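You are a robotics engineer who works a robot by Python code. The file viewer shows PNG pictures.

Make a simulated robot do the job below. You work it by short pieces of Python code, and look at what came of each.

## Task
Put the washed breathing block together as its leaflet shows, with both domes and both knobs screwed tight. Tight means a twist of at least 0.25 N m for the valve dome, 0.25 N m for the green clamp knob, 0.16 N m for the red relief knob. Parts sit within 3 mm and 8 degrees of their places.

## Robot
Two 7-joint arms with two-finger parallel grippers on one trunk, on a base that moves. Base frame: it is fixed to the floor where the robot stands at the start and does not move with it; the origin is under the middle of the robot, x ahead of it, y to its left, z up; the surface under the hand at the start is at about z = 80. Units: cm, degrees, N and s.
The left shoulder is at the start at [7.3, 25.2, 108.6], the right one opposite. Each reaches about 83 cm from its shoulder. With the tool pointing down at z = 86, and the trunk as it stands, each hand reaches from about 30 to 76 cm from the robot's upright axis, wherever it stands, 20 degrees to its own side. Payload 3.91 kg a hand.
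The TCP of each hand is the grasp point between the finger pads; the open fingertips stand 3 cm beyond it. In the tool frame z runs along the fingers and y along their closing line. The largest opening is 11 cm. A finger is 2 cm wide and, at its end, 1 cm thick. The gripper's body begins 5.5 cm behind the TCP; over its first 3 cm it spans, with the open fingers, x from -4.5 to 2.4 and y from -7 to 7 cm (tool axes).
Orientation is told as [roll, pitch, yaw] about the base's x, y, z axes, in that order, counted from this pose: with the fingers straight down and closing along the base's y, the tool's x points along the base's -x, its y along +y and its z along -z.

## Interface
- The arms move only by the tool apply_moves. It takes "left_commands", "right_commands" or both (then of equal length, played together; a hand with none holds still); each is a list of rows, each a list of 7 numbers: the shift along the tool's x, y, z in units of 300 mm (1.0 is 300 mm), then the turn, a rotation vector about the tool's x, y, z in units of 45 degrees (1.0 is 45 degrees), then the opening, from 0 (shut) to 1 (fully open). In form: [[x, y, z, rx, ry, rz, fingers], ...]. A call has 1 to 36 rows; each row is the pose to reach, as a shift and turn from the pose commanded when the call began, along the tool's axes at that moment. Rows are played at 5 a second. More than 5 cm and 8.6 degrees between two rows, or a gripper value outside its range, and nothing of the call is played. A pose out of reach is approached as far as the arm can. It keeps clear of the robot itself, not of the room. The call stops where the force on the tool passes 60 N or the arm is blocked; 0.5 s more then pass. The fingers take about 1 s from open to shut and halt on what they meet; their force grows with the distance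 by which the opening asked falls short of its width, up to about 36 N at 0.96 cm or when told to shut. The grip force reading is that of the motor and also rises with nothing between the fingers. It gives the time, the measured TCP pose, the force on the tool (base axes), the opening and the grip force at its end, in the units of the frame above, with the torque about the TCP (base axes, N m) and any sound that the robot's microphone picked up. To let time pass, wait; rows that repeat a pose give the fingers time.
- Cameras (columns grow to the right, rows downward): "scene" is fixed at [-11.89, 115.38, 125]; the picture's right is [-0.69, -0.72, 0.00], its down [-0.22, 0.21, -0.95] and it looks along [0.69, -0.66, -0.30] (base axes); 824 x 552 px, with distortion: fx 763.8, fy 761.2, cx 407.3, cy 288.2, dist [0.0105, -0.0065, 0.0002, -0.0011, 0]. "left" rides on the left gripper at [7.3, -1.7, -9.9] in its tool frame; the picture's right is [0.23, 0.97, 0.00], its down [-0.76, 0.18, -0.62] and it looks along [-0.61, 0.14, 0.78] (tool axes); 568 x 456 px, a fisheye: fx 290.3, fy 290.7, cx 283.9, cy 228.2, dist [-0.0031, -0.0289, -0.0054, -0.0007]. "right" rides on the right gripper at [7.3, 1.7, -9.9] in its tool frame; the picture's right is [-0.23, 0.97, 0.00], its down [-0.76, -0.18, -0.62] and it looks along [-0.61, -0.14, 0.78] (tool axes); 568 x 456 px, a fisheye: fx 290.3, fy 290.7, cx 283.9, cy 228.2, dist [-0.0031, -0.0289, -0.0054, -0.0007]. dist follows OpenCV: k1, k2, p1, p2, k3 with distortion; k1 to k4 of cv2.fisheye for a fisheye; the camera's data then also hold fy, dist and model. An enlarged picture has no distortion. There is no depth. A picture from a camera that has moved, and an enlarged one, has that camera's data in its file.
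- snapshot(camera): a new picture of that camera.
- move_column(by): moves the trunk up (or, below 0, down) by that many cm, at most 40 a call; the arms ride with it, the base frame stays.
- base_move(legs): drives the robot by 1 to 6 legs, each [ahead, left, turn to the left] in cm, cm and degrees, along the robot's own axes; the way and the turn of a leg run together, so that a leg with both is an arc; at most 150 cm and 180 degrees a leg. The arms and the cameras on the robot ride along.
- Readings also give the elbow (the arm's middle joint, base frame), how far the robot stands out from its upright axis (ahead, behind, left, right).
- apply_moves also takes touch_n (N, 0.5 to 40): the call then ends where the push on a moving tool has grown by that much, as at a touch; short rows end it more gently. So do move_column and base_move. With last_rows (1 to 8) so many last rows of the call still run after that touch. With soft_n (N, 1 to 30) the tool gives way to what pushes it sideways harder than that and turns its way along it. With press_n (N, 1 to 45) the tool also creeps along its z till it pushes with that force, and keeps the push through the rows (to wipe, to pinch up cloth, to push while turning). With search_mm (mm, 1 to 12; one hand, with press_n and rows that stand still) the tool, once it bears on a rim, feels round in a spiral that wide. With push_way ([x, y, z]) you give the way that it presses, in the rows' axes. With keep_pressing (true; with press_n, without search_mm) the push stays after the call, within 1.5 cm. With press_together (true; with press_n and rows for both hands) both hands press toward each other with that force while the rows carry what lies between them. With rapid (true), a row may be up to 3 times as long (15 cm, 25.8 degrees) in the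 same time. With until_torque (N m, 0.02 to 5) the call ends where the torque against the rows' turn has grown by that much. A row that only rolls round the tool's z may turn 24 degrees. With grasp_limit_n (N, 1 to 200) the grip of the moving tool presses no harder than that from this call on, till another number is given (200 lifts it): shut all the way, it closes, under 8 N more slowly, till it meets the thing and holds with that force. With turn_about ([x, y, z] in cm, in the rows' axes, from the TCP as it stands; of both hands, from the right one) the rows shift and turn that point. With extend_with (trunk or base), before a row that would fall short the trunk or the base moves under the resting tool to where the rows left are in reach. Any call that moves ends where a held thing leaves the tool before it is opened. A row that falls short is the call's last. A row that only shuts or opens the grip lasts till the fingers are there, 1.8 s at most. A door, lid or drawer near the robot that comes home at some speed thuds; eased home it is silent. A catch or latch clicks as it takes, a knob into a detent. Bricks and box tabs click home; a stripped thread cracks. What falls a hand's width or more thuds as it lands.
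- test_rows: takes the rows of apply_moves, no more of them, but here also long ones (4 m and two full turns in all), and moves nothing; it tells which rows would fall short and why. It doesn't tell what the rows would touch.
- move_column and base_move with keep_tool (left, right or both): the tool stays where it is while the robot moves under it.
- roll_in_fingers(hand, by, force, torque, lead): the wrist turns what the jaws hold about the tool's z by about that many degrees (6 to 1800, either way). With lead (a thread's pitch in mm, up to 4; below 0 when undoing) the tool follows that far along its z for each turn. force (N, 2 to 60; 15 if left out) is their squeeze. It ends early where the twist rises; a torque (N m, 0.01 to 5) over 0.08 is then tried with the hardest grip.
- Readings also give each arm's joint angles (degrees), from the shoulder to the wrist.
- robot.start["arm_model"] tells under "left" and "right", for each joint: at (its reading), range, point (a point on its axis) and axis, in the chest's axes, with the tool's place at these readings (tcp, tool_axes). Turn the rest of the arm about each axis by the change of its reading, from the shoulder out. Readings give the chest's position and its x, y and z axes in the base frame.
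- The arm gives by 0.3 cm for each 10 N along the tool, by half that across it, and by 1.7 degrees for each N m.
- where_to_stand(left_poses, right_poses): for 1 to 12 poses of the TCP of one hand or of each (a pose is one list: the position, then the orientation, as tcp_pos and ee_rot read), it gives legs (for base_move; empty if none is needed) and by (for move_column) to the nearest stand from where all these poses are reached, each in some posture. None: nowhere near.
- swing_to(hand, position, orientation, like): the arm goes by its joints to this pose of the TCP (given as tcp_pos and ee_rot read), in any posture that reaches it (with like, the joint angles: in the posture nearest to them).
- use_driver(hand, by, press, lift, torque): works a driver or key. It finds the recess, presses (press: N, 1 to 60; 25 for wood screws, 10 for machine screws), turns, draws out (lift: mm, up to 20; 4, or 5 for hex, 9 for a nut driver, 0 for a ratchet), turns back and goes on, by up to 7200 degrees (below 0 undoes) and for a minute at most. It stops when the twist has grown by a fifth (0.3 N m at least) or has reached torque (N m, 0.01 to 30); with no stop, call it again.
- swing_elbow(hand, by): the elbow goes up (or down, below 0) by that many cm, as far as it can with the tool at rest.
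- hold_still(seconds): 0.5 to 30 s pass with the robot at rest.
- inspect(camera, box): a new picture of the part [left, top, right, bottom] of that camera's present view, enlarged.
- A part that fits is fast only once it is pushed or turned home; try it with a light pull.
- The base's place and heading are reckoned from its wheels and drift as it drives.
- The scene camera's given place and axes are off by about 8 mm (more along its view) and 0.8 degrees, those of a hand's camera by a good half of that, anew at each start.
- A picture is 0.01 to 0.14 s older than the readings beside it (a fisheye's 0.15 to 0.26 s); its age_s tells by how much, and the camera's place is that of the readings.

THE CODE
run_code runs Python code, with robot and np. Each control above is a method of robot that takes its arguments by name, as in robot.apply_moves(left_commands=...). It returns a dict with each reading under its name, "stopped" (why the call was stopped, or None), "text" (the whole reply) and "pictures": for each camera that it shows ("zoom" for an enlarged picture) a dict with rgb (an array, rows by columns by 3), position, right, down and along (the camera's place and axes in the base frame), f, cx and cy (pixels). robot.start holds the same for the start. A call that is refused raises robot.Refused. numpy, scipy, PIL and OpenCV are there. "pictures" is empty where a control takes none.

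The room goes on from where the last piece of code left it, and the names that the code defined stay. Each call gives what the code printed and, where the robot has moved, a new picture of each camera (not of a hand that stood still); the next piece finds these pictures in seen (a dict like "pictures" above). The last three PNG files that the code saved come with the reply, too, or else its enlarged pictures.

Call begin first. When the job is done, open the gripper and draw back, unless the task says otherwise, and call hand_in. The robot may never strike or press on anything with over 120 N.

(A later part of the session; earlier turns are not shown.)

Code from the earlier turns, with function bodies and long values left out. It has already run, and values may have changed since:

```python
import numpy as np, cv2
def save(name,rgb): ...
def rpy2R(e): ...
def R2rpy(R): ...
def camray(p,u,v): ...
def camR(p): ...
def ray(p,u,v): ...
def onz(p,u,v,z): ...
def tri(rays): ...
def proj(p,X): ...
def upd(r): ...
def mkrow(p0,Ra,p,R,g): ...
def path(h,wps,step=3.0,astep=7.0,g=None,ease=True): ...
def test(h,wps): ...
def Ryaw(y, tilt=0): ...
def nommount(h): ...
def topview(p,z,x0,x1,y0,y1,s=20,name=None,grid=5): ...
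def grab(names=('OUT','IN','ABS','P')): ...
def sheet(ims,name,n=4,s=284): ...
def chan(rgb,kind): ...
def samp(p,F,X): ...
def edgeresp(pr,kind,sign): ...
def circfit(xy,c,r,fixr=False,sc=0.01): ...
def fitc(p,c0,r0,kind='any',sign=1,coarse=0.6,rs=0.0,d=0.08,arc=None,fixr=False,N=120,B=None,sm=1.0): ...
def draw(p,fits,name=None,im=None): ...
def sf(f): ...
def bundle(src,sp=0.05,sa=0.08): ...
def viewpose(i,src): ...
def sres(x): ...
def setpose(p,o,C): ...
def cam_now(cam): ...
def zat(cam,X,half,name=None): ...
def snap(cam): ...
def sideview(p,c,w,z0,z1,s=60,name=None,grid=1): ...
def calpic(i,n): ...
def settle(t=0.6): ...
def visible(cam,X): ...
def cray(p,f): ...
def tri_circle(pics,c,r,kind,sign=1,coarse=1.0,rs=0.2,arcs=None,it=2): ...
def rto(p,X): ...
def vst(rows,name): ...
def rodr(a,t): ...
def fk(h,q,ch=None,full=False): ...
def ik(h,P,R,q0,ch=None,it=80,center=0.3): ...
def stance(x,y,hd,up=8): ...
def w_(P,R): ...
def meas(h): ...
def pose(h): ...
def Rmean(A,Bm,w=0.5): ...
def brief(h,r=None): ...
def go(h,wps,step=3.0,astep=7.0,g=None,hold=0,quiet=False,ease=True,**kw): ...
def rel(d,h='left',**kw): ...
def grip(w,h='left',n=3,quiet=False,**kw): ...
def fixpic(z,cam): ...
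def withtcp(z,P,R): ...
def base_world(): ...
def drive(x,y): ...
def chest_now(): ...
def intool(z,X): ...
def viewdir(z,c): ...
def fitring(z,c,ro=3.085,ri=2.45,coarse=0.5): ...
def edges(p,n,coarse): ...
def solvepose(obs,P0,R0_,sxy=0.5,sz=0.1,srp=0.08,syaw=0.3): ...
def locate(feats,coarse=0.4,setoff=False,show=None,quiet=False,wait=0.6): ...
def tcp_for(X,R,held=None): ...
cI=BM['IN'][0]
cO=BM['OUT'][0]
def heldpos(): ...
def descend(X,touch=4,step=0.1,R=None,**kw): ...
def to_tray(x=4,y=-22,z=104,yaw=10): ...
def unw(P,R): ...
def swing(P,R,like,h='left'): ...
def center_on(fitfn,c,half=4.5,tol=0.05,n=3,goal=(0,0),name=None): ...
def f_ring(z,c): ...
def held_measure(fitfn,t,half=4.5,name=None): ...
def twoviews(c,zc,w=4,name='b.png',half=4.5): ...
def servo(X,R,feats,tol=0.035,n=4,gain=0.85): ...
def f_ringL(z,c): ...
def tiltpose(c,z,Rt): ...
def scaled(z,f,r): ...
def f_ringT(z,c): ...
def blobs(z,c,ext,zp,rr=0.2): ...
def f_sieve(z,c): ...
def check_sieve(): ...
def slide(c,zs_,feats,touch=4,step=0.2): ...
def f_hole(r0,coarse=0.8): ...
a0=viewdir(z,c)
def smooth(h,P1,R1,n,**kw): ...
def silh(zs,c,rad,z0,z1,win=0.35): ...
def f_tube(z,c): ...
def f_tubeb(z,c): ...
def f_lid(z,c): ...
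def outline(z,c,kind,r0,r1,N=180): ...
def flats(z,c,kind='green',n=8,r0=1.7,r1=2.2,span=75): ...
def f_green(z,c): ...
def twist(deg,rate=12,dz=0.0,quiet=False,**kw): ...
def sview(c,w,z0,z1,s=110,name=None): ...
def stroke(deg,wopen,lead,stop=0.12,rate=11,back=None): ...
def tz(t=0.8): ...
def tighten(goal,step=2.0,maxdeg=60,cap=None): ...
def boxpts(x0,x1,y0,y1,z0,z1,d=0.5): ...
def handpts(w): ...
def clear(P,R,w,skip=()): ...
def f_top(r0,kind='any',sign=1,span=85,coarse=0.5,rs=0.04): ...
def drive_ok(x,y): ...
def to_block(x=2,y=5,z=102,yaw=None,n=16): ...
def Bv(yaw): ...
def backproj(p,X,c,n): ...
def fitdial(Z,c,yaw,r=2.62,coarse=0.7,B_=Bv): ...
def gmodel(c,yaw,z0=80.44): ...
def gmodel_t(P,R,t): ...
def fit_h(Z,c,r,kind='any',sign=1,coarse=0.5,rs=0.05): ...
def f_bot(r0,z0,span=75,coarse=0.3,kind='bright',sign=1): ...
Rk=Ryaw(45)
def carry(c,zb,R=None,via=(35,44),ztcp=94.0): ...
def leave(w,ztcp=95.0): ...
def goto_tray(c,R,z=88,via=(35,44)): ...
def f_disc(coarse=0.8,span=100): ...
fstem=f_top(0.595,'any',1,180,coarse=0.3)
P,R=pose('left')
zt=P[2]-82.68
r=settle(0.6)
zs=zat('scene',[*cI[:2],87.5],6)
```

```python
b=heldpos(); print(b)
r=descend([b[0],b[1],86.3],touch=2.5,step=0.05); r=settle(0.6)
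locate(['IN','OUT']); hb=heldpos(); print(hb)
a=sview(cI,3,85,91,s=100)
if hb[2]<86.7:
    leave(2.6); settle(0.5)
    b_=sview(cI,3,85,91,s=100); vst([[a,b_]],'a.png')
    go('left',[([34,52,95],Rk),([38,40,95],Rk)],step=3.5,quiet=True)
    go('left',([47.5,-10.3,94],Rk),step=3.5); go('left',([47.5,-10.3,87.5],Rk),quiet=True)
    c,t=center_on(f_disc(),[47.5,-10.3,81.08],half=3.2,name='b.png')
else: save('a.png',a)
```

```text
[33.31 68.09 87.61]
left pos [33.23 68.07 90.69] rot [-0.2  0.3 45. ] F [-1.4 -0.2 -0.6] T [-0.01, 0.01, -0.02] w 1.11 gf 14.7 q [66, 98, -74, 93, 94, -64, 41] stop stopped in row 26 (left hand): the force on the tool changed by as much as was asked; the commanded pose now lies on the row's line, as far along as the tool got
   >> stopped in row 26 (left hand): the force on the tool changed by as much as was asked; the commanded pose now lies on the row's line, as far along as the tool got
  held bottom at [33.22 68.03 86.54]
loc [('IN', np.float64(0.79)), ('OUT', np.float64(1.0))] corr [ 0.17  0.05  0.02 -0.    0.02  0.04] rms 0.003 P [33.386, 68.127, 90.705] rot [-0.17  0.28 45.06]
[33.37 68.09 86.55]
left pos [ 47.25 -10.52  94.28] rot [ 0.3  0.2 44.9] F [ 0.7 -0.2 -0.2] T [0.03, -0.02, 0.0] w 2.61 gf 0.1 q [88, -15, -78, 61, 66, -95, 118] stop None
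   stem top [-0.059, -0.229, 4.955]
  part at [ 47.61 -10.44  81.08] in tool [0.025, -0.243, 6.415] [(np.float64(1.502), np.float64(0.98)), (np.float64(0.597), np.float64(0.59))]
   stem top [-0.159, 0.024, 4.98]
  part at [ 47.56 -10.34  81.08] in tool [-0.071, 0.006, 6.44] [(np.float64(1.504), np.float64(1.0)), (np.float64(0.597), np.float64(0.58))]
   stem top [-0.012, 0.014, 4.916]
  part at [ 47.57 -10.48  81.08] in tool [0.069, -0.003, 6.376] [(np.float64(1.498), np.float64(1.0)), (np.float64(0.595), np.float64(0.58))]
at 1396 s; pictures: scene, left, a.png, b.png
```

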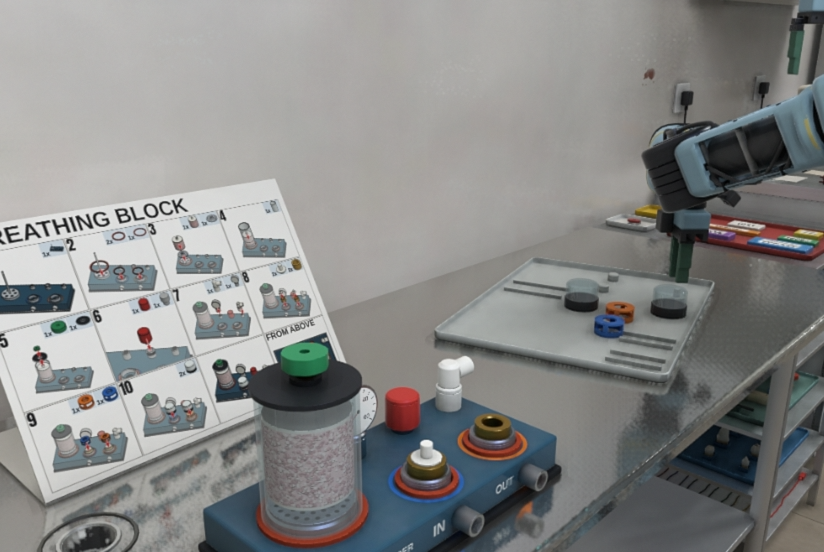

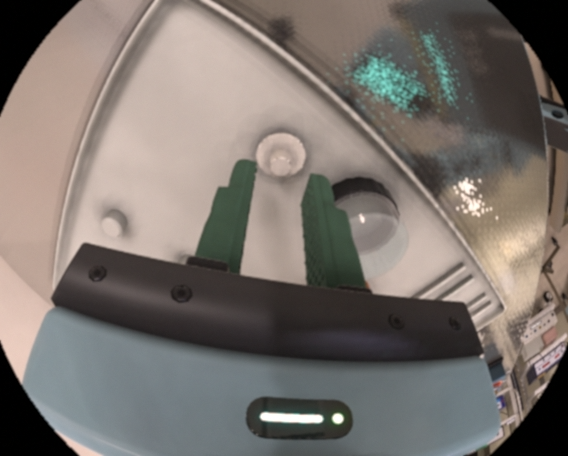

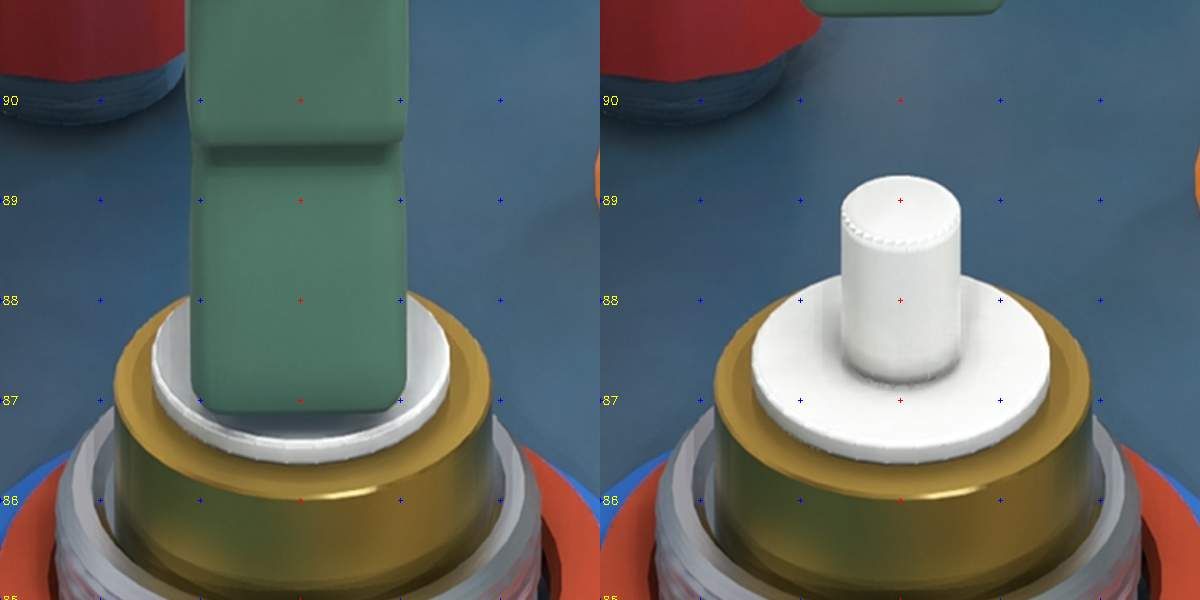

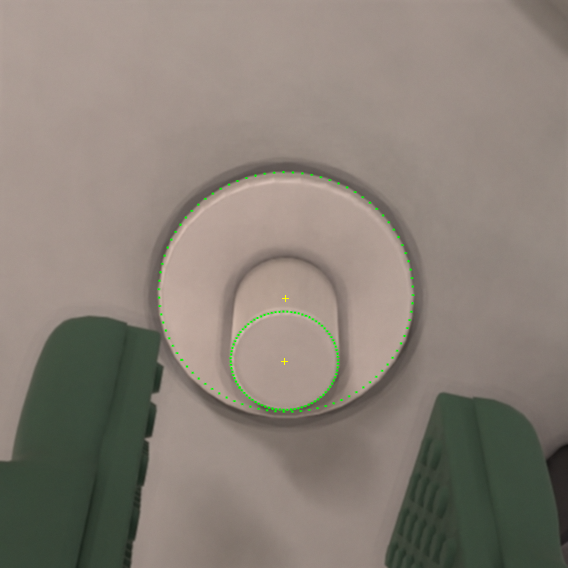

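```python
P,R=pose('left')
go('left',([P[0]-0.04,P[1]-0.04,84.5],Rk),step=0.4,touch_n=2.0,ease=False)
c,t=center_on(fstem,[47.57,-10.48,82.7],half=2.6,n=2,tol=0.08)
grip(0,n=4,grasp_limit_n=6,quiet=True); grip(0,n=3,grasp_limit_n=15); settle(0.5)
P,R=pose('left'); zt=P[2]-82.7
go('left',(P+[0,0,1.5],R),step=0.3,quiet=True); r=settle(0.6); print(r['left_wrist_force'],r['left_gripper_width'])
tt=held_measure(fstem,[0,0,zt],half=2.6)
tb=held_measure(f_bot(1.49,None,span=60,kind='any'),[0,0,zt+1.46+0.17],half=2.6,name='c.png')
HELD=np.array([tb[0],tb[1],zt+2.28])
carry(cO,87.7,Rk,ztcp=95)
servo([cO[0],cO[1],87.7],Rk,['IN','OUT'],tol=0.05,gain=0.7)
zs=zat('scene',[*cO[:2],87.5],6); o0,_=silh(zs,cO,1.89,86.6,87.0,win=0.2); o1,e=silh(zs,cO,1.49,88.33,88.45,win=0.25)
twoviews(cO,88,3,'a.png',half=3.5)
```

```text
left pos [ 47.65 -10.42  84.44] rot [ 0.1 -0.3 45. ] F [ 0.4 -0.1 -1. ] T [-0.01, 0.01, 0.02] w 2.61 gf 0.1 q [81, -17, -84, 50, 61, -85, 113] stop None
  part at [ 47.62 -10.45  82.7 ] in tool [0.078, 0.035, 1.742] [(np.float64(0.574), np.float64(0.81))]
  part at [ 47.61 -10.39  82.7 ] in tool [-0.036, 0.042, 1.769] [(np.float64(0.574), np.float64(0.82))]
left pos [ 47.59 -10.47  84.46] rot [ 0.1 -0.3 45. ] F [ 0.  -1.2  0.1] T [-0.02, -0.04, -0.01] w 1.1 gf 14.9 q [81, -17, -84, 50, 61, -85, 113] stop None
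[0.7, 0.2, -0.6] 1.1
  held [-0.025, 0.001, 1.769] [(0.556, 0.68)]
  held [0.002, -0.009, 3.398] [(1.498, 0.85)]
loc [('IN', np.float64(0.5)), ('OUT', np.float64(0.8))] corr [-0.01  0.1  -0.01 -0.03 -0.    0.13] rms 0.003 P [33.772, 57.962, 94.907] rot [-0.07  0.15 45.09]
left pos [33.43 57.87 91.92] rot [-0.1 -0.4 45. ] F [ 0.7  0.1 -0.2] T [0.0, -0.03, -0.03] w 1.1 gf 15.0 q [70, 98, -75, 113, 86, -67, 62] stop None
  servo err [0.096, -0.016, -0.062] ang [-0.14  0.34 -0.07]
  servo err [-0.053, -0.019, 0.037] ang [-0.09  0.35 -0.03]
  servo err [0.026, 0.05, 0.035] ang [-0.15  0.34 -0.08]
  servo err [0.023, 0.055, 0.032] ang [-0.12  0.34 -0.06]
  silhouette z 86.6-87.0: offset -0.023 radius 1.890  right dir [-0.78 -0.62]
  silhouette z 88.3-88.5: offset -0.089 radius 1.340  right dir [-0.78 -0.62]
at 1425 s; pictures: scene, left, c.png, a.png
```

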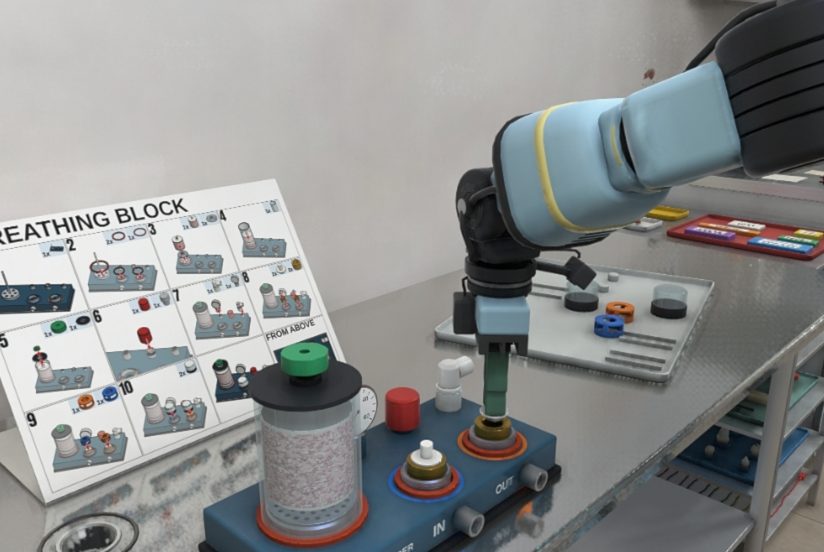

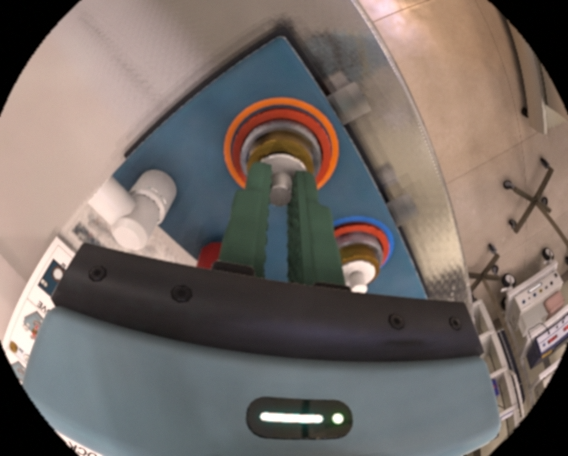

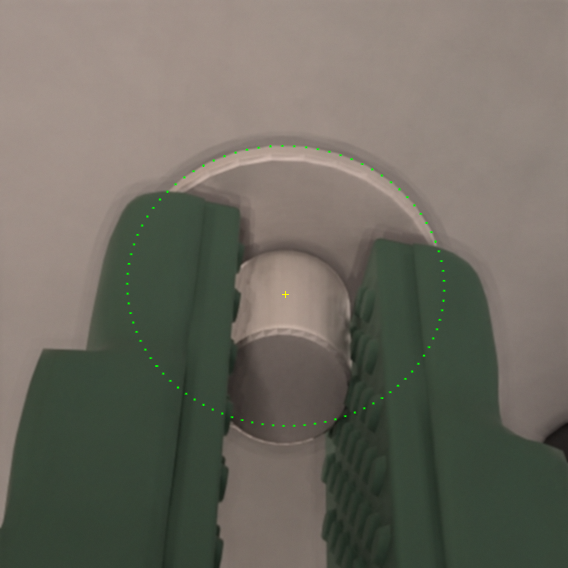

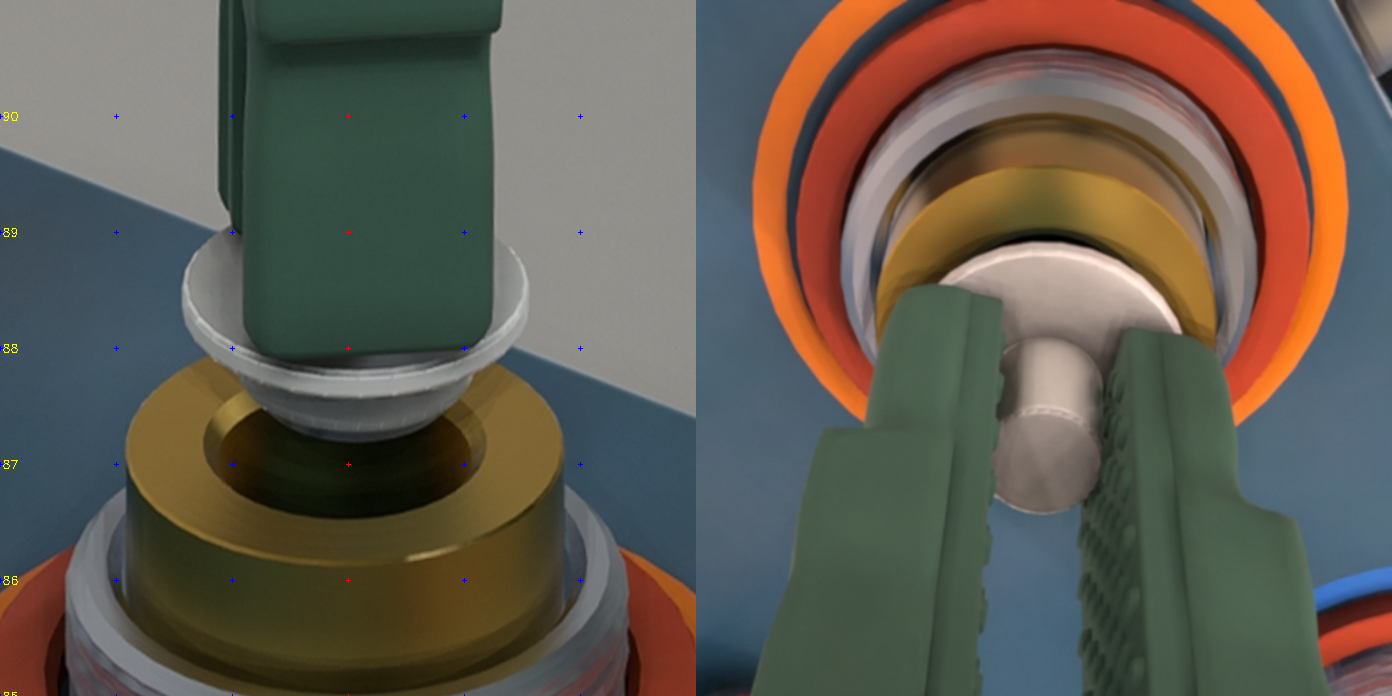

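```python
b=heldpos(); print(b)
go('left',(tcp_for([b[0]+0.07,b[1]+0.06,87.35],pose('left')[1]),pose('left')[1]),step=0.1,hold=2,quiet=True); settle(0.4)
a0=sview(cO,3,85,91,s=80)
b=heldpos()
r=descend([b[0],b[1],86.3],touch=2.5,step=0.05); r=settle(0.6)
locate(['IN','OUT']); hb=heldpos(); print(hb)
a=sview(cO,3,85,91,s=80)
if hb[2]<86.7:
    leave(2.6); settle(0.5)
    b_=sview(cO,3,85,91,s=80); vst([[a0,a,b_]],'a.png')
else: vst([[a0,a]],'a.png')
```

```text
[33.6  57.81 87.67]
Traceback (most recent call last):
  File "code135", line 2, in <module>
    go('left',(tcp_for([b[0]+0.07,b[1]+0.06,87.35],pose('left')[1]),pose('left')[1]),step=0.1,hold=2,quiet=True); settle(0.4)
                                                                                                                  ~~~~~~^^^^^
  File "code17", line 3, in settle
    def settle(t=0.6): return upd(robot.hold_still(seconds=t))
                                  ~~~~~~~~~~~~~~~~^^^^^^^^^^^
Refused: 0.4 is not a number from 0.5 to 30
at 1427 s; pictures: scene
```

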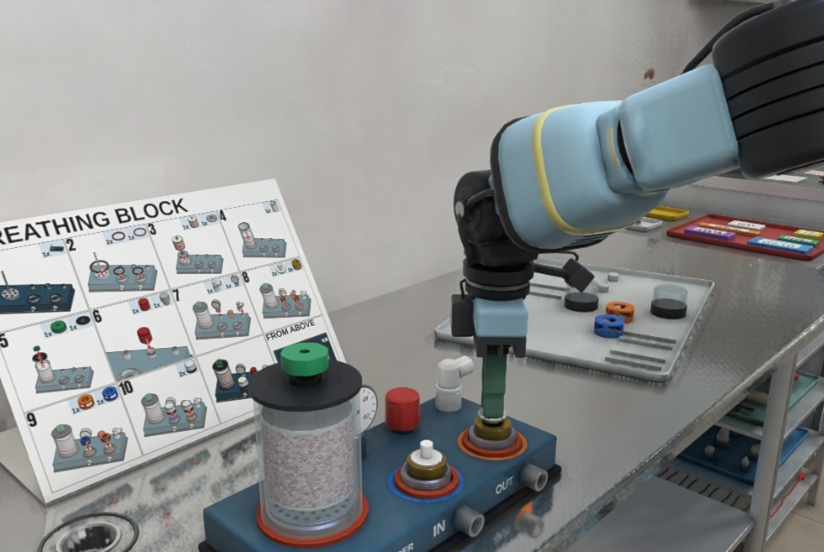

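```python
settle(0.5)
a0=sview(cO,3,85,91,s=80)
b=heldpos()
r=descend([b[0],b[1],86.3],touch=2.5,step=0.05); r=settle(0.6)
locate(['IN','OUT']); hb=heldpos(); print(hb)
a=sview(cO,3,85,91,s=80)
if hb[2]<86.7:
    leave(2.6); settle(0.5)
    b_=sview(cO,3,85,91,s=80); vst([[a0,a,b_]],'a.png')
else: vst([[a0,a]],'a.png')
```

```text
left pos [33.75 58.03 90.99] rot [-0.1 -0.4 45. ] F [-0.4  0.4 -0.1] T [-0.02, -0.01, -0.02] w 1.1 gf 15.2 q [69, 98, -75, 112, 85, -66, 62] stop stopped in row 11 (left hand): the force on the tool changed by as much as was asked; the commanded pose now lies on the row's line, as far along as the tool got
   >> stopped in row 11 (left hand): the force on the tool changed by as much as was asked; the commanded pose now lies on the row's line, as far along as the tool got
  held bottom at [33.78 58.04 86.94]
loc [('IN', np.float64(0.44)), ('OUT', np.float64(0.75))] corr [ 0.02  0.04 -0.01 -0.03  0.01  0.08] rms 0.004 P [33.736, 57.969, 90.981] rot [-0.13 -0.38 45.1 ]
[33.77 57.97 86.93]
at 1431 s; pictures: scene, left, a.png
```

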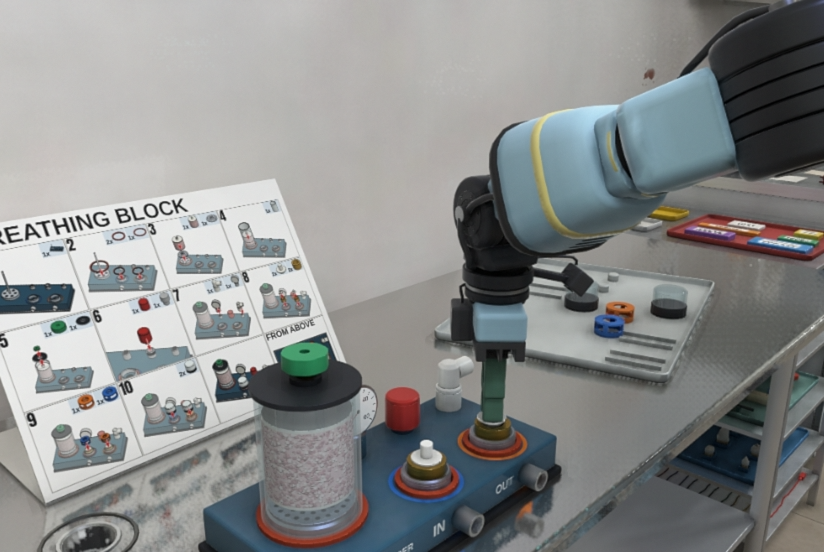

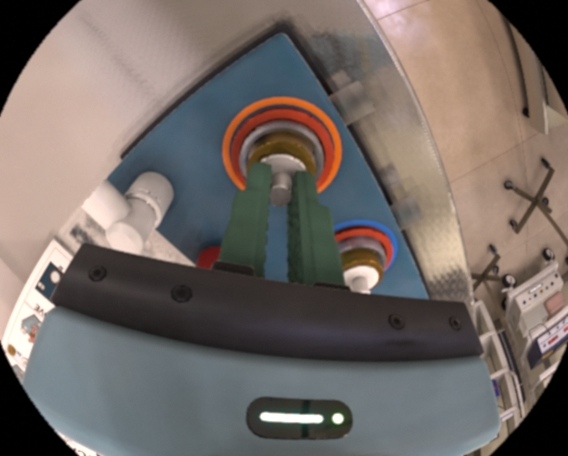

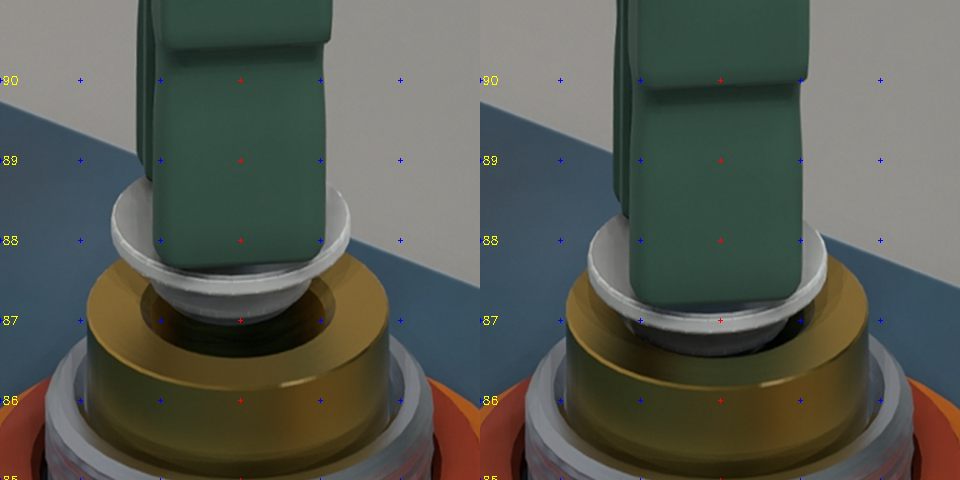

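```python
b=heldpos(); Rc=pose('left')[1]
go('left',(tcp_for([b[0]-0.08,b[1]-0.05,b[2]],Rc),Rc),step=0.05,hold=2,quiet=True); settle(0.5)
a0=sview(cO,3,85,91,s=80)
b=heldpos()
r=descend([b[0],b[1],86.25],touch=3,step=0.05); r=settle(0.6)
locate(['IN','OUT']); hb=heldpos(); print(hb)
a=sview(cO,3,85,91,s=80)
if hb[2]<86.7:
    leave(2.6); settle(0.5)
    b_=sview(cO,3,85,91,s=80); vst([[a0,a,b_]],'a.png')
else: vst([[a0,a]],'a.png')
```

```text
left pos [33.54 57.85 90.51] rot [-0.1 -0.4 45. ] F [ 0.1 -0.5  0.4] T [0.01, 0.0, 0.01] w 1.1 gf 15.3 q [69, 98, -76, 112, 85, -65, 62] stop stopped in row 14 (left hand): the force on the tool changed by as much as was asked; the commanded pose now lies on the row's line, as far along as the tool got
   >> stopped in row 14 (left hand): the force on the tool changed by as much as was asked; the commanded pose now lies on the row's line, as far along as the tool got
  held bottom at [33.56 57.85 86.46]
loc [('IN', np.float64(0.43)), ('OUT', np.float64(0.78))] corr [ 0.    0.04  0.03 -0.08 -0.03  0.02] rms 0.004 P [33.572, 57.906, 90.581] rot [-0.18 -0.36 45.05]
[33.6  57.91 86.53]
at 1441 s; pictures: scene, left, a.png
```

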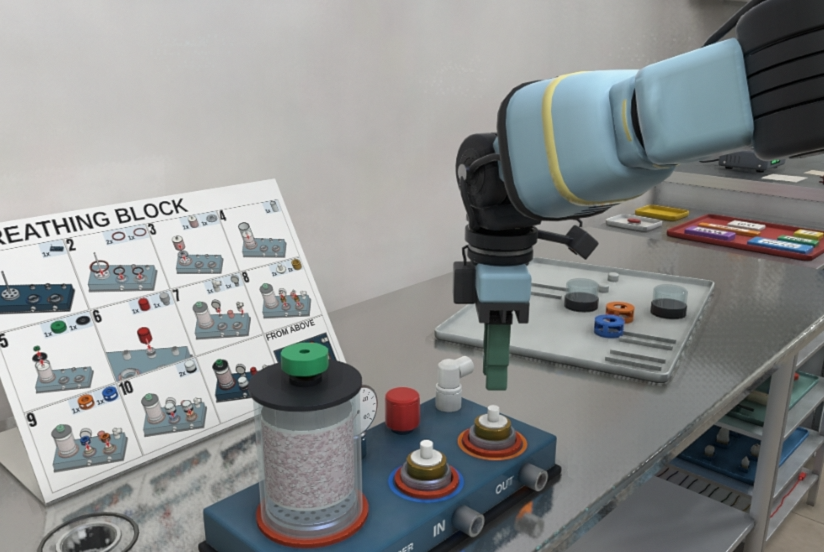

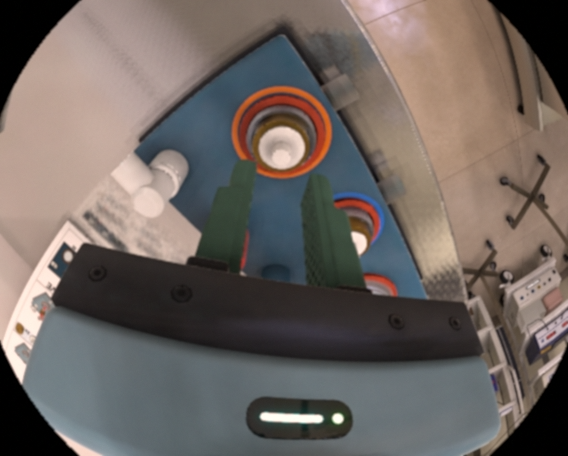

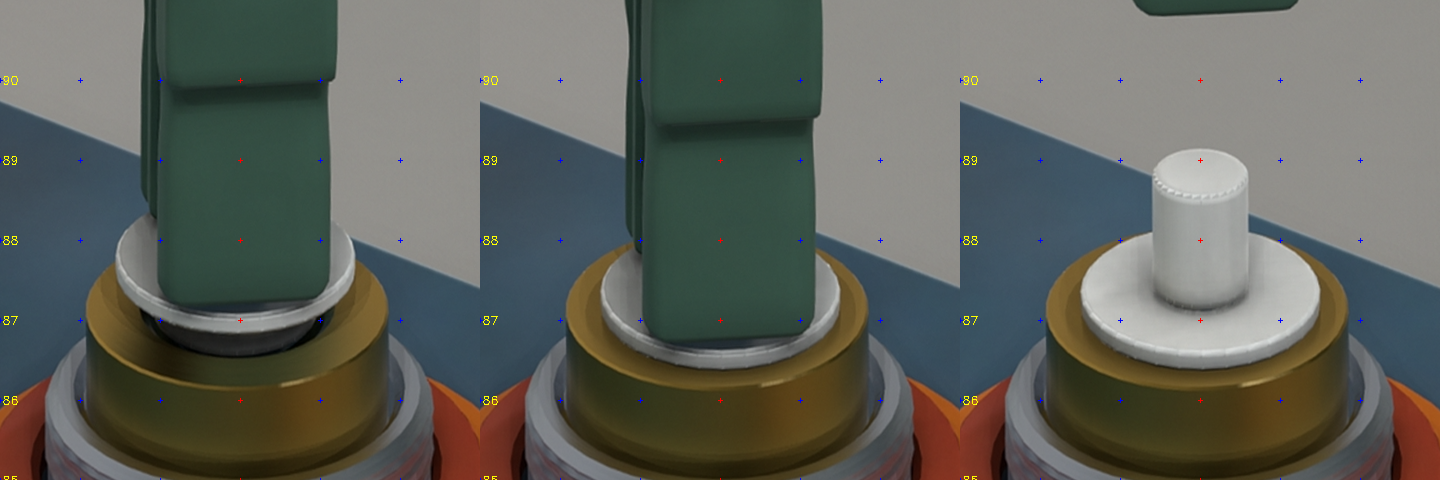

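```python
Rc_=Ryaw(17.4)
grip(5.7,n=2,quiet=True)
goto_tray([47.7,11.7],Rc_)
def f_cage(kind,coarse=0.8,span=85):
    def fn(z,c):
        c=np.array(c,float); a=viewdir(z,c)
        f=fitc(z,c,2.3,kind,1,coarse=coarse,rs=0.05,arc=(a-span,a+span))
        f2=fitc(z,f['c'],1.07,kind,-1,coarse=0.15,rs=0.05,arc=(a+100,a+260))
        return f['c'],[f]+([f2] if f2 else [])
    return fn
c,t=center_on(f_cage('blue'),[47.7,11.7,82.62],half=4.5,name='a.png')
z=zat('left',[c[0],c[1],81],6.5); topview(z,80.9,c[0]-5,c[0]+5,c[1]-5,c[1]+5,s=60,name='b.png',grid=1)
```

```text
part at [47.7  11.72 82.62] in tool [-0.042, 0.061, 5.366] [(np.float64(2.311), np.float64(1.0)), (np.float64(1.098), np.float64(1.0))]
  part at [47.68 11.6  82.62] in tool [0.108, -0.003, 5.264] [(np.float64(2.294), np.float64(1.0)), (np.float64(1.089), np.float64(1.0))]
  part at [47.72 11.64 82.62] in tool [0.009, 0.049, 5.275] [(np.float64(2.295), np.float64(1.0)), (np.float64(1.091), np.float64(1.0))]
at 1451 s; pictures: scene, left, a.png, b.png
```

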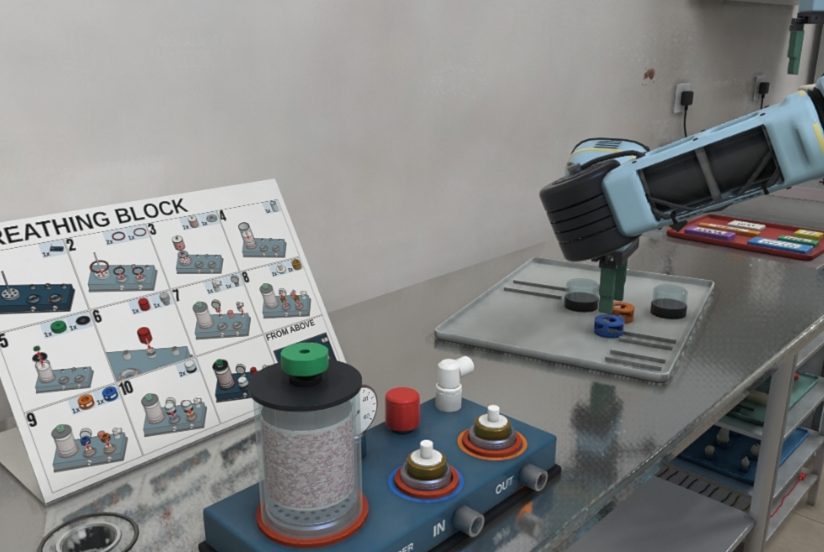

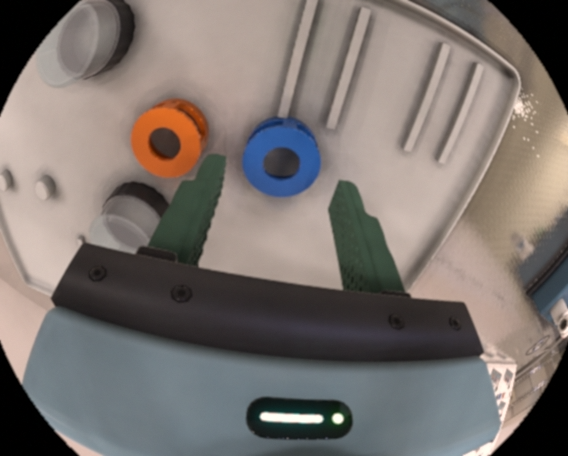

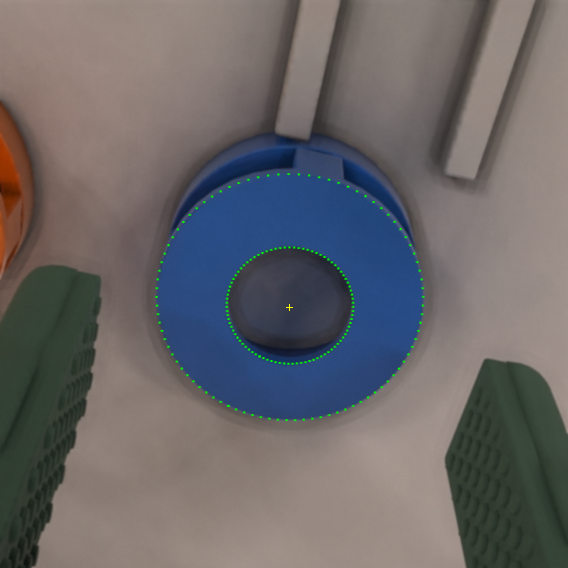

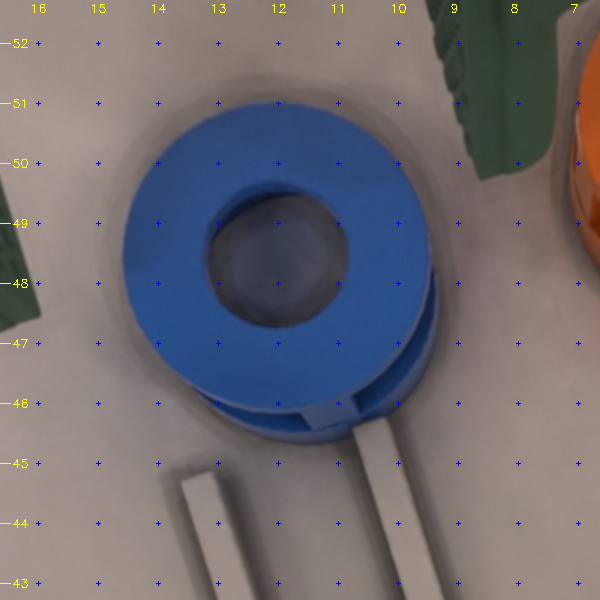

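```python
P,R=pose('left')
go('left',([P[0],P[1]+0.04,83.9],Rc_),step=0.4,touch_n=2.0,ease=False)
c,t=center_on(f_cage('blue',0.3,55),c,half=3.8,n=2,tol=0.08)
grip(0,n=4,grasp_limit_n=6,quiet=True); grip(0,n=3,grasp_limit_n=16); settle(0.5)
P,R=pose('left'); zt=P[2]-82.62
go('left',(P+[0.1,0.03,1.5],R),step=0.15,touch_n=4,ease=False); r=settle(0.6); print(r['left_wrist_force'],r['left_gripper_width'])
tt=held_measure(f_cage('blue',0.3,55),[0,0,zt],half=3.8,name='b.png')
tb=held_measure(f_bot(2.3,None,span=55,kind='blue'),[0,0,zt+2.15],half=3.8,name='c.png')
```

```text
left pos [47.55 11.64 83.81] rot [ 0.   0.3 17.6] F [-1.2 -0.6  0.7] T [0.0, -0.02, 0.01] w 5.7 gf 0.1 q [78, 22, -81, 92, 62, -88, 86] stop None
  part at [47.62 11.55 82.62] in tool [0.012, -0.002, 1.172] [(np.float64(2.292), np.float64(1.0)), (np.float64(1.089), np.float64(1.0))]
left pos [47.56 11.66 83.85] rot [ 0.   0.2 17.7] F [0.9 0.7 0.4] T [-0.03, 0.03, -0.01] w 4.59 gf 12.8 q [78, 22, -81, 92, 62, -88, 86] stop None
left pos [47.68 11.45 85.4 ] rot [ 0.   0.2 17.7] F [-0.6 -0.5 -1.1] T [0.0, -0.01, -0.01] w 4.59 gf 13.3 q [79, 22, -80, 93, 63, -90, 87] stop None
[1.1, 0.2, -0.6] 4.59
  held [0.021, -0.022, 1.172] [(2.29, 1.0), (1.091, 1.0)]
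  held [0.051, -0.026, 3.322] [(2.288, 1.0)]
at 1461 s; pictures: scene, left, b.png, c.png
```

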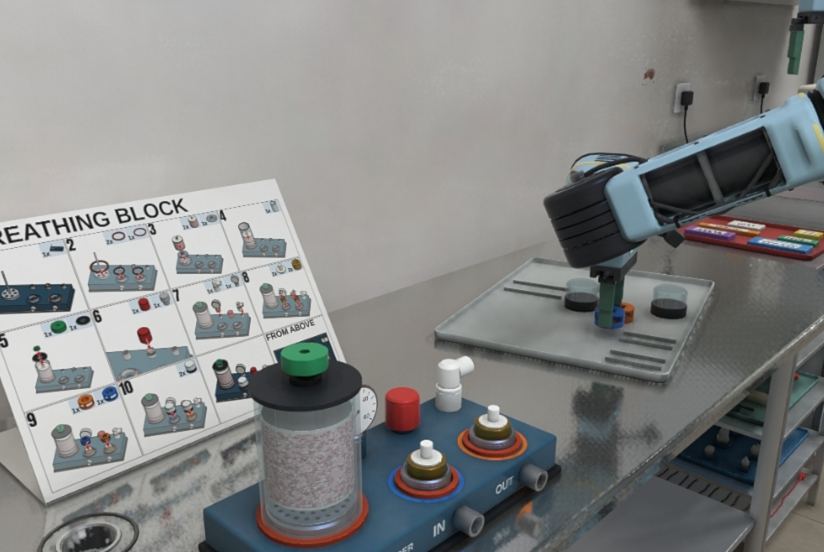

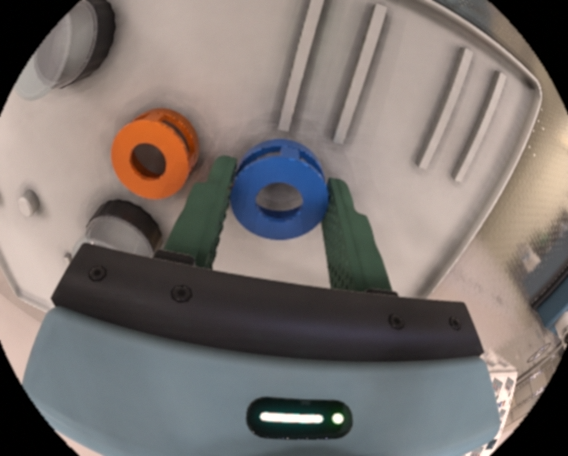

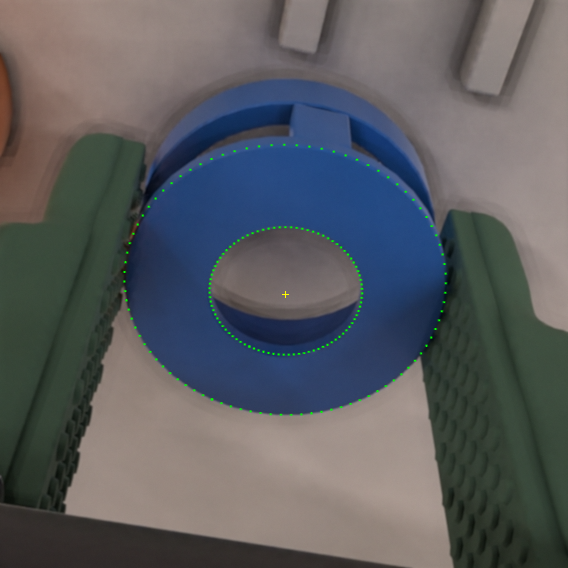

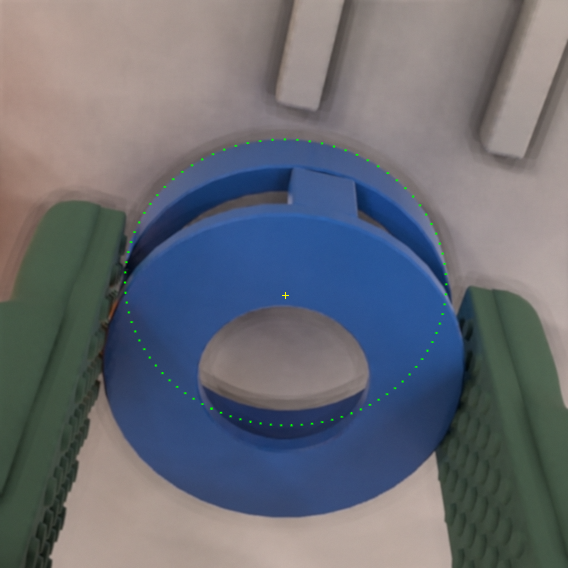

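```python
HELD=np.array([0.01,-0.02,3.39]); R9=Ryaw(91.65)
carry(cI,89.4,R9,ztcp=95)
servo([cI[0],cI[1],89.4],R9,['IN','OUT'],tol=0.1,gain=0.7,n=2)
descend([cI[0],cI[1],87.7],touch=2.5,step=0.15)
servo([cI[0],cI[1],87.7],R9,['IN','OUT'],tol=0.05,gain=0.6,n=3)
zs=zat('scene',[*cI[:2],87.5],6); o0,_=silh(zs,cI,1.89,86.5,86.9,win=0.2); o1,e=silh(zs,cI,2.3,87.8,88.2,win=0.25)
twoviews(cI,88,3.5,'a.png',half=4)
```

```text
loc [('IN', np.float64(0.69))] corr [ 0.06  0.07 -0.03 -0.   -0.   -0.  ] rms 0.002 P [33.479, 68.128, 95.092] rot [-0.12 -0.12 91.59]
left pos [33.08 68.04 92.76] rot [-0.1 -0.1 91.7] F [-0.1  0.1  0.8] T [0.01, 0.01, -0.03] w 4.59 gf 12.7 q [65, 100, -71, 95, 95, -66, 87] stop None
  servo err [0.102, -0.044, -0.011] ang [-0.12  0.12 -0.03]
  servo err [0.015, 0.038, 0.0] ang [-0.2   0.13 -0.02]
left pos [33.34 68.17 91.04] rot [-0.1 -0.1 91.7] F [0.1 0.2 0.1] T [-0.03, -0.01, 0.01] w 4.59 gf 13.1 q [64, 98, -72, 94, 94, -64, 88] stop None
  held bottom at [33.32 68.14 87.7 ]
  servo err [0.025, -0.04, -0.008] ang [-0.12  0.1  -0.03]
  silhouette z 86.5-86.9: offset 0.056 radius 2.014  right dir [-0.72 -0.7 ]
  silhouette z 87.8-88.2: offset -0.082 radius 2.282  right dir [-0.72 -0.7 ]
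at 1480 s; pictures: scene, left, a.png
```

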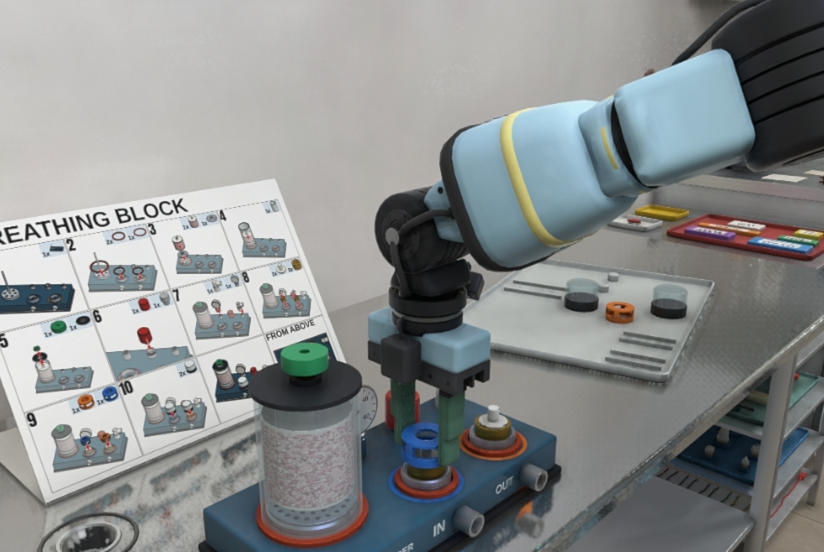

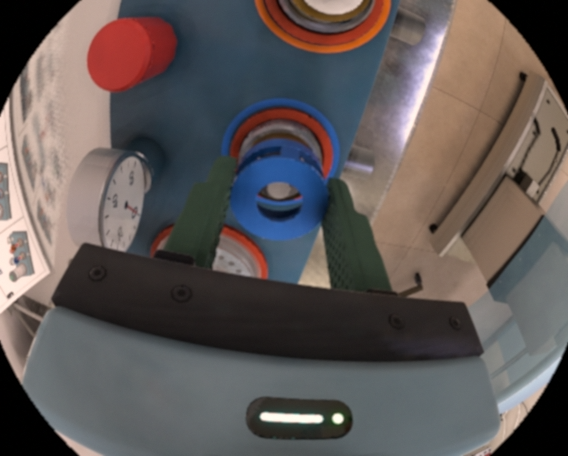

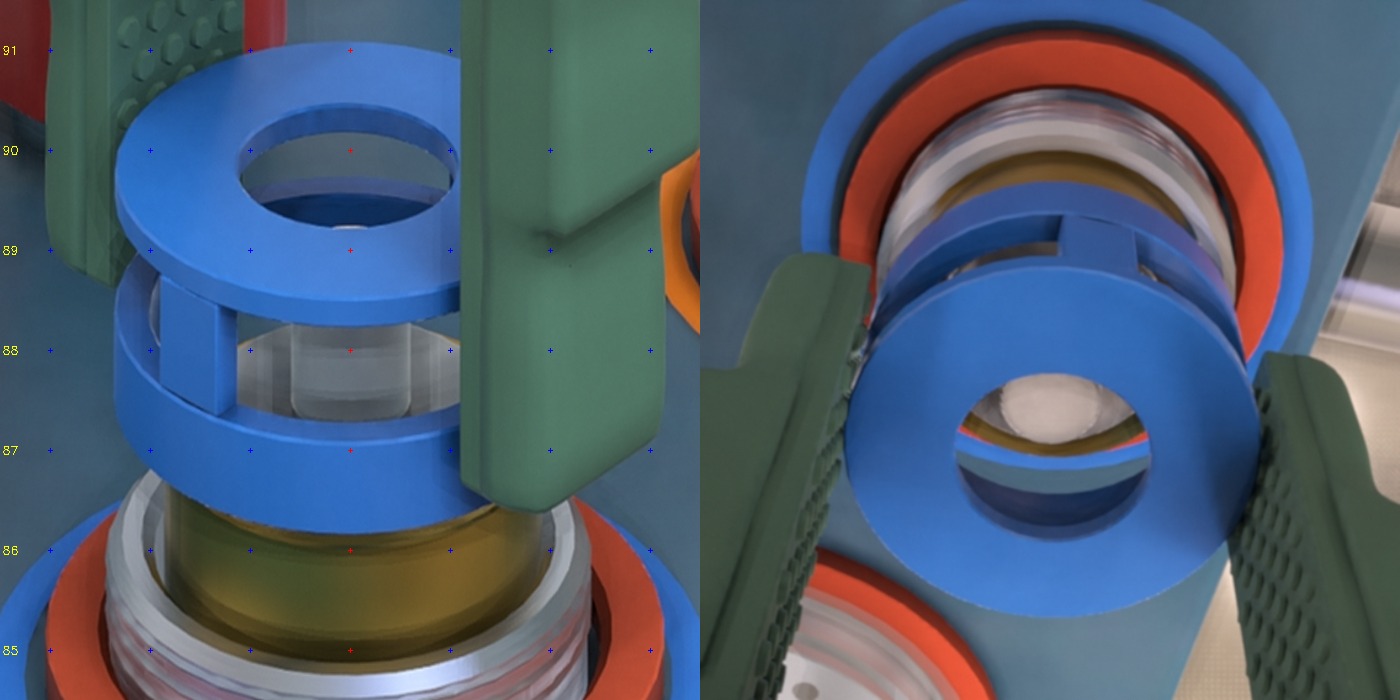

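```python
b=heldpos(); Rc=pose('left')[1]; print(b)
go('left',(tcp_for([b[0]-0.02,b[1]-0.06,87.4],Rc),Rc),step=0.1,hold=2,quiet=True); settle(0.5)
a0=sview(cI,3.2,85,91,s=80)
b=heldpos()
r=descend([b[0],b[1],85.9],touch=3,step=0.05); r=settle(0.6)
locate(['IN','OUT']); hb=heldpos(); print(hb)
a=sview(cI,3.2,85,91,s=80); vst([[a0,a]],'a.png')
```

```text
[33.3  68.18 87.71]
left pos [33.22 68.03 89.71] rot [-0.2 -0.1 91.6] F [ 1. -1.  0.] T [-0.02, 0.0, 0.02] w 4.59 gf 13.0 q [63, 97, -73, 93, 94, -62, 88] stop stopped in row 25 (left hand): the force on the tool changed by as much as was asked; the commanded pose now lies on the row's line, as far along as the tool got
   >> stopped in row 25 (left hand): the force on the tool changed by as much as was asked; the commanded pose now lies on the row's line, as far along as the tool got
  held bottom at [33.26 68.03 86.32]
loc [('IN', np.float64(0.52))] corr [ 0.06  0.05  0.02  0.01 -0.    0.  ] rms 0.003 P [33.217, 68.115, 89.703] rot [-0.11 -0.13 91.59]
[33.24 68.11 86.31]
at 1489 s; pictures: scene, left, a.png
```

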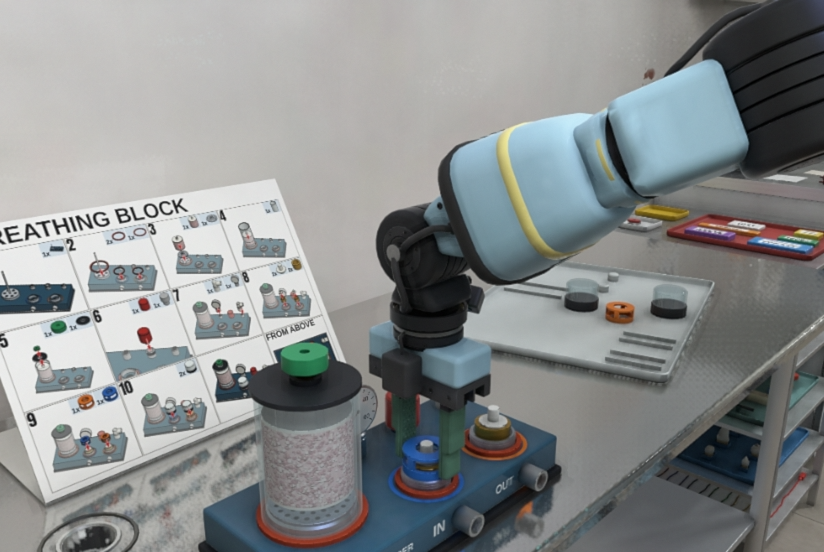

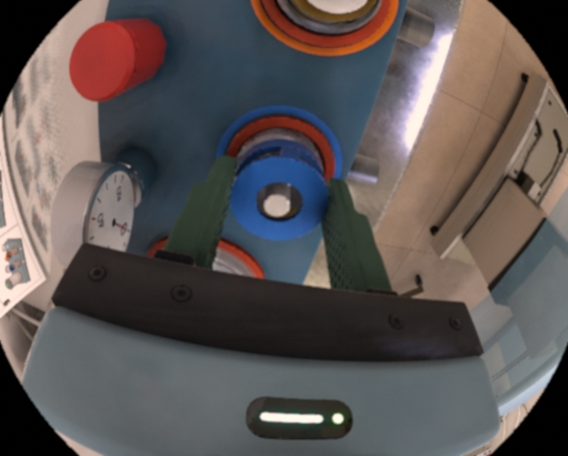

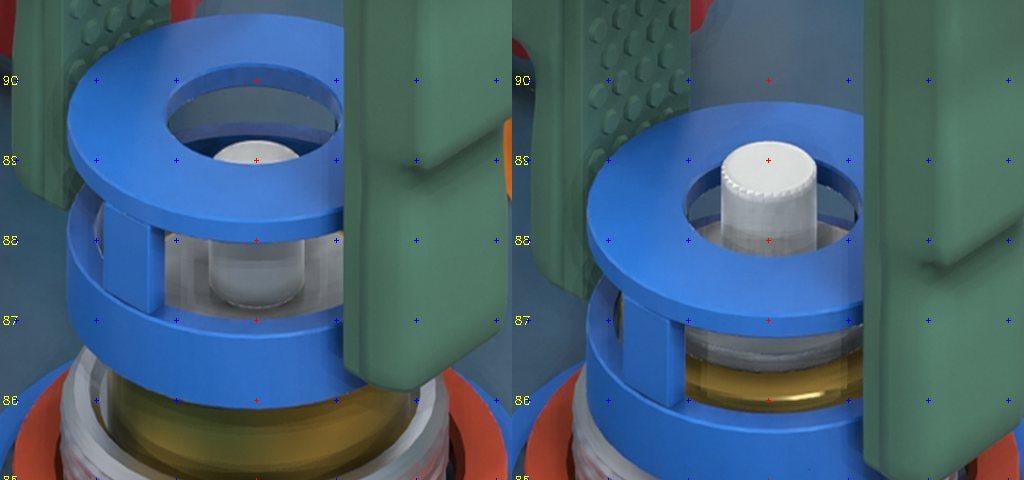

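```python
leave(5.7); settle(0.5)
sview(cI,3.5,84,91,s=90,name='a.png')
goto_tray([49.8,4.7],Rc_)
def f_cage2(coarse=0.8,span=85): return f_cage('red',coarse,span)
c,t=center_on(f_cage2(),[49.8,4.7,82.62],half=4.5,n=2)
P,R=pose('left')
go('left',([P[0],P[1],83.9],Rc_),step=0.4,touch_n=2.0,ease=False)
c,t=center_on(f_cage2(0.3,55),c,half=3.8,n=2,tol=0.08,name='b.png')
```

```text
part at [49.89  4.72 82.62] in tool [-0.233, 0.172, 5.482] [(np.float64(2.319), np.float64(1.0)), (np.float64(1.097), np.float64(1.0))]
  part at [49.9   4.8  82.62] in tool [-0.016, 0.06, 5.428] [(np.float64(2.31), np.float64(1.0)), (np.float64(1.095), np.float64(1.0))]
left pos [49.85  4.86 83.81] rot [ 0.  -0.4 17. ] F [-0.4  0.5 -0.6] T [-0.01, -0.05, 0.01] w 5.69 gf 0.1 q [79, 10, -82, 78, 62, -87, 85] stop None
  part at [49.83  4.8  82.62] in tool [0.032, -0.027, 1.244] [(np.float64(2.31), np.float64(1.0)), (np.float64(1.093), np.float64(1.0))]
at 1505 s; pictures: scene, left, a.png, b.png
```

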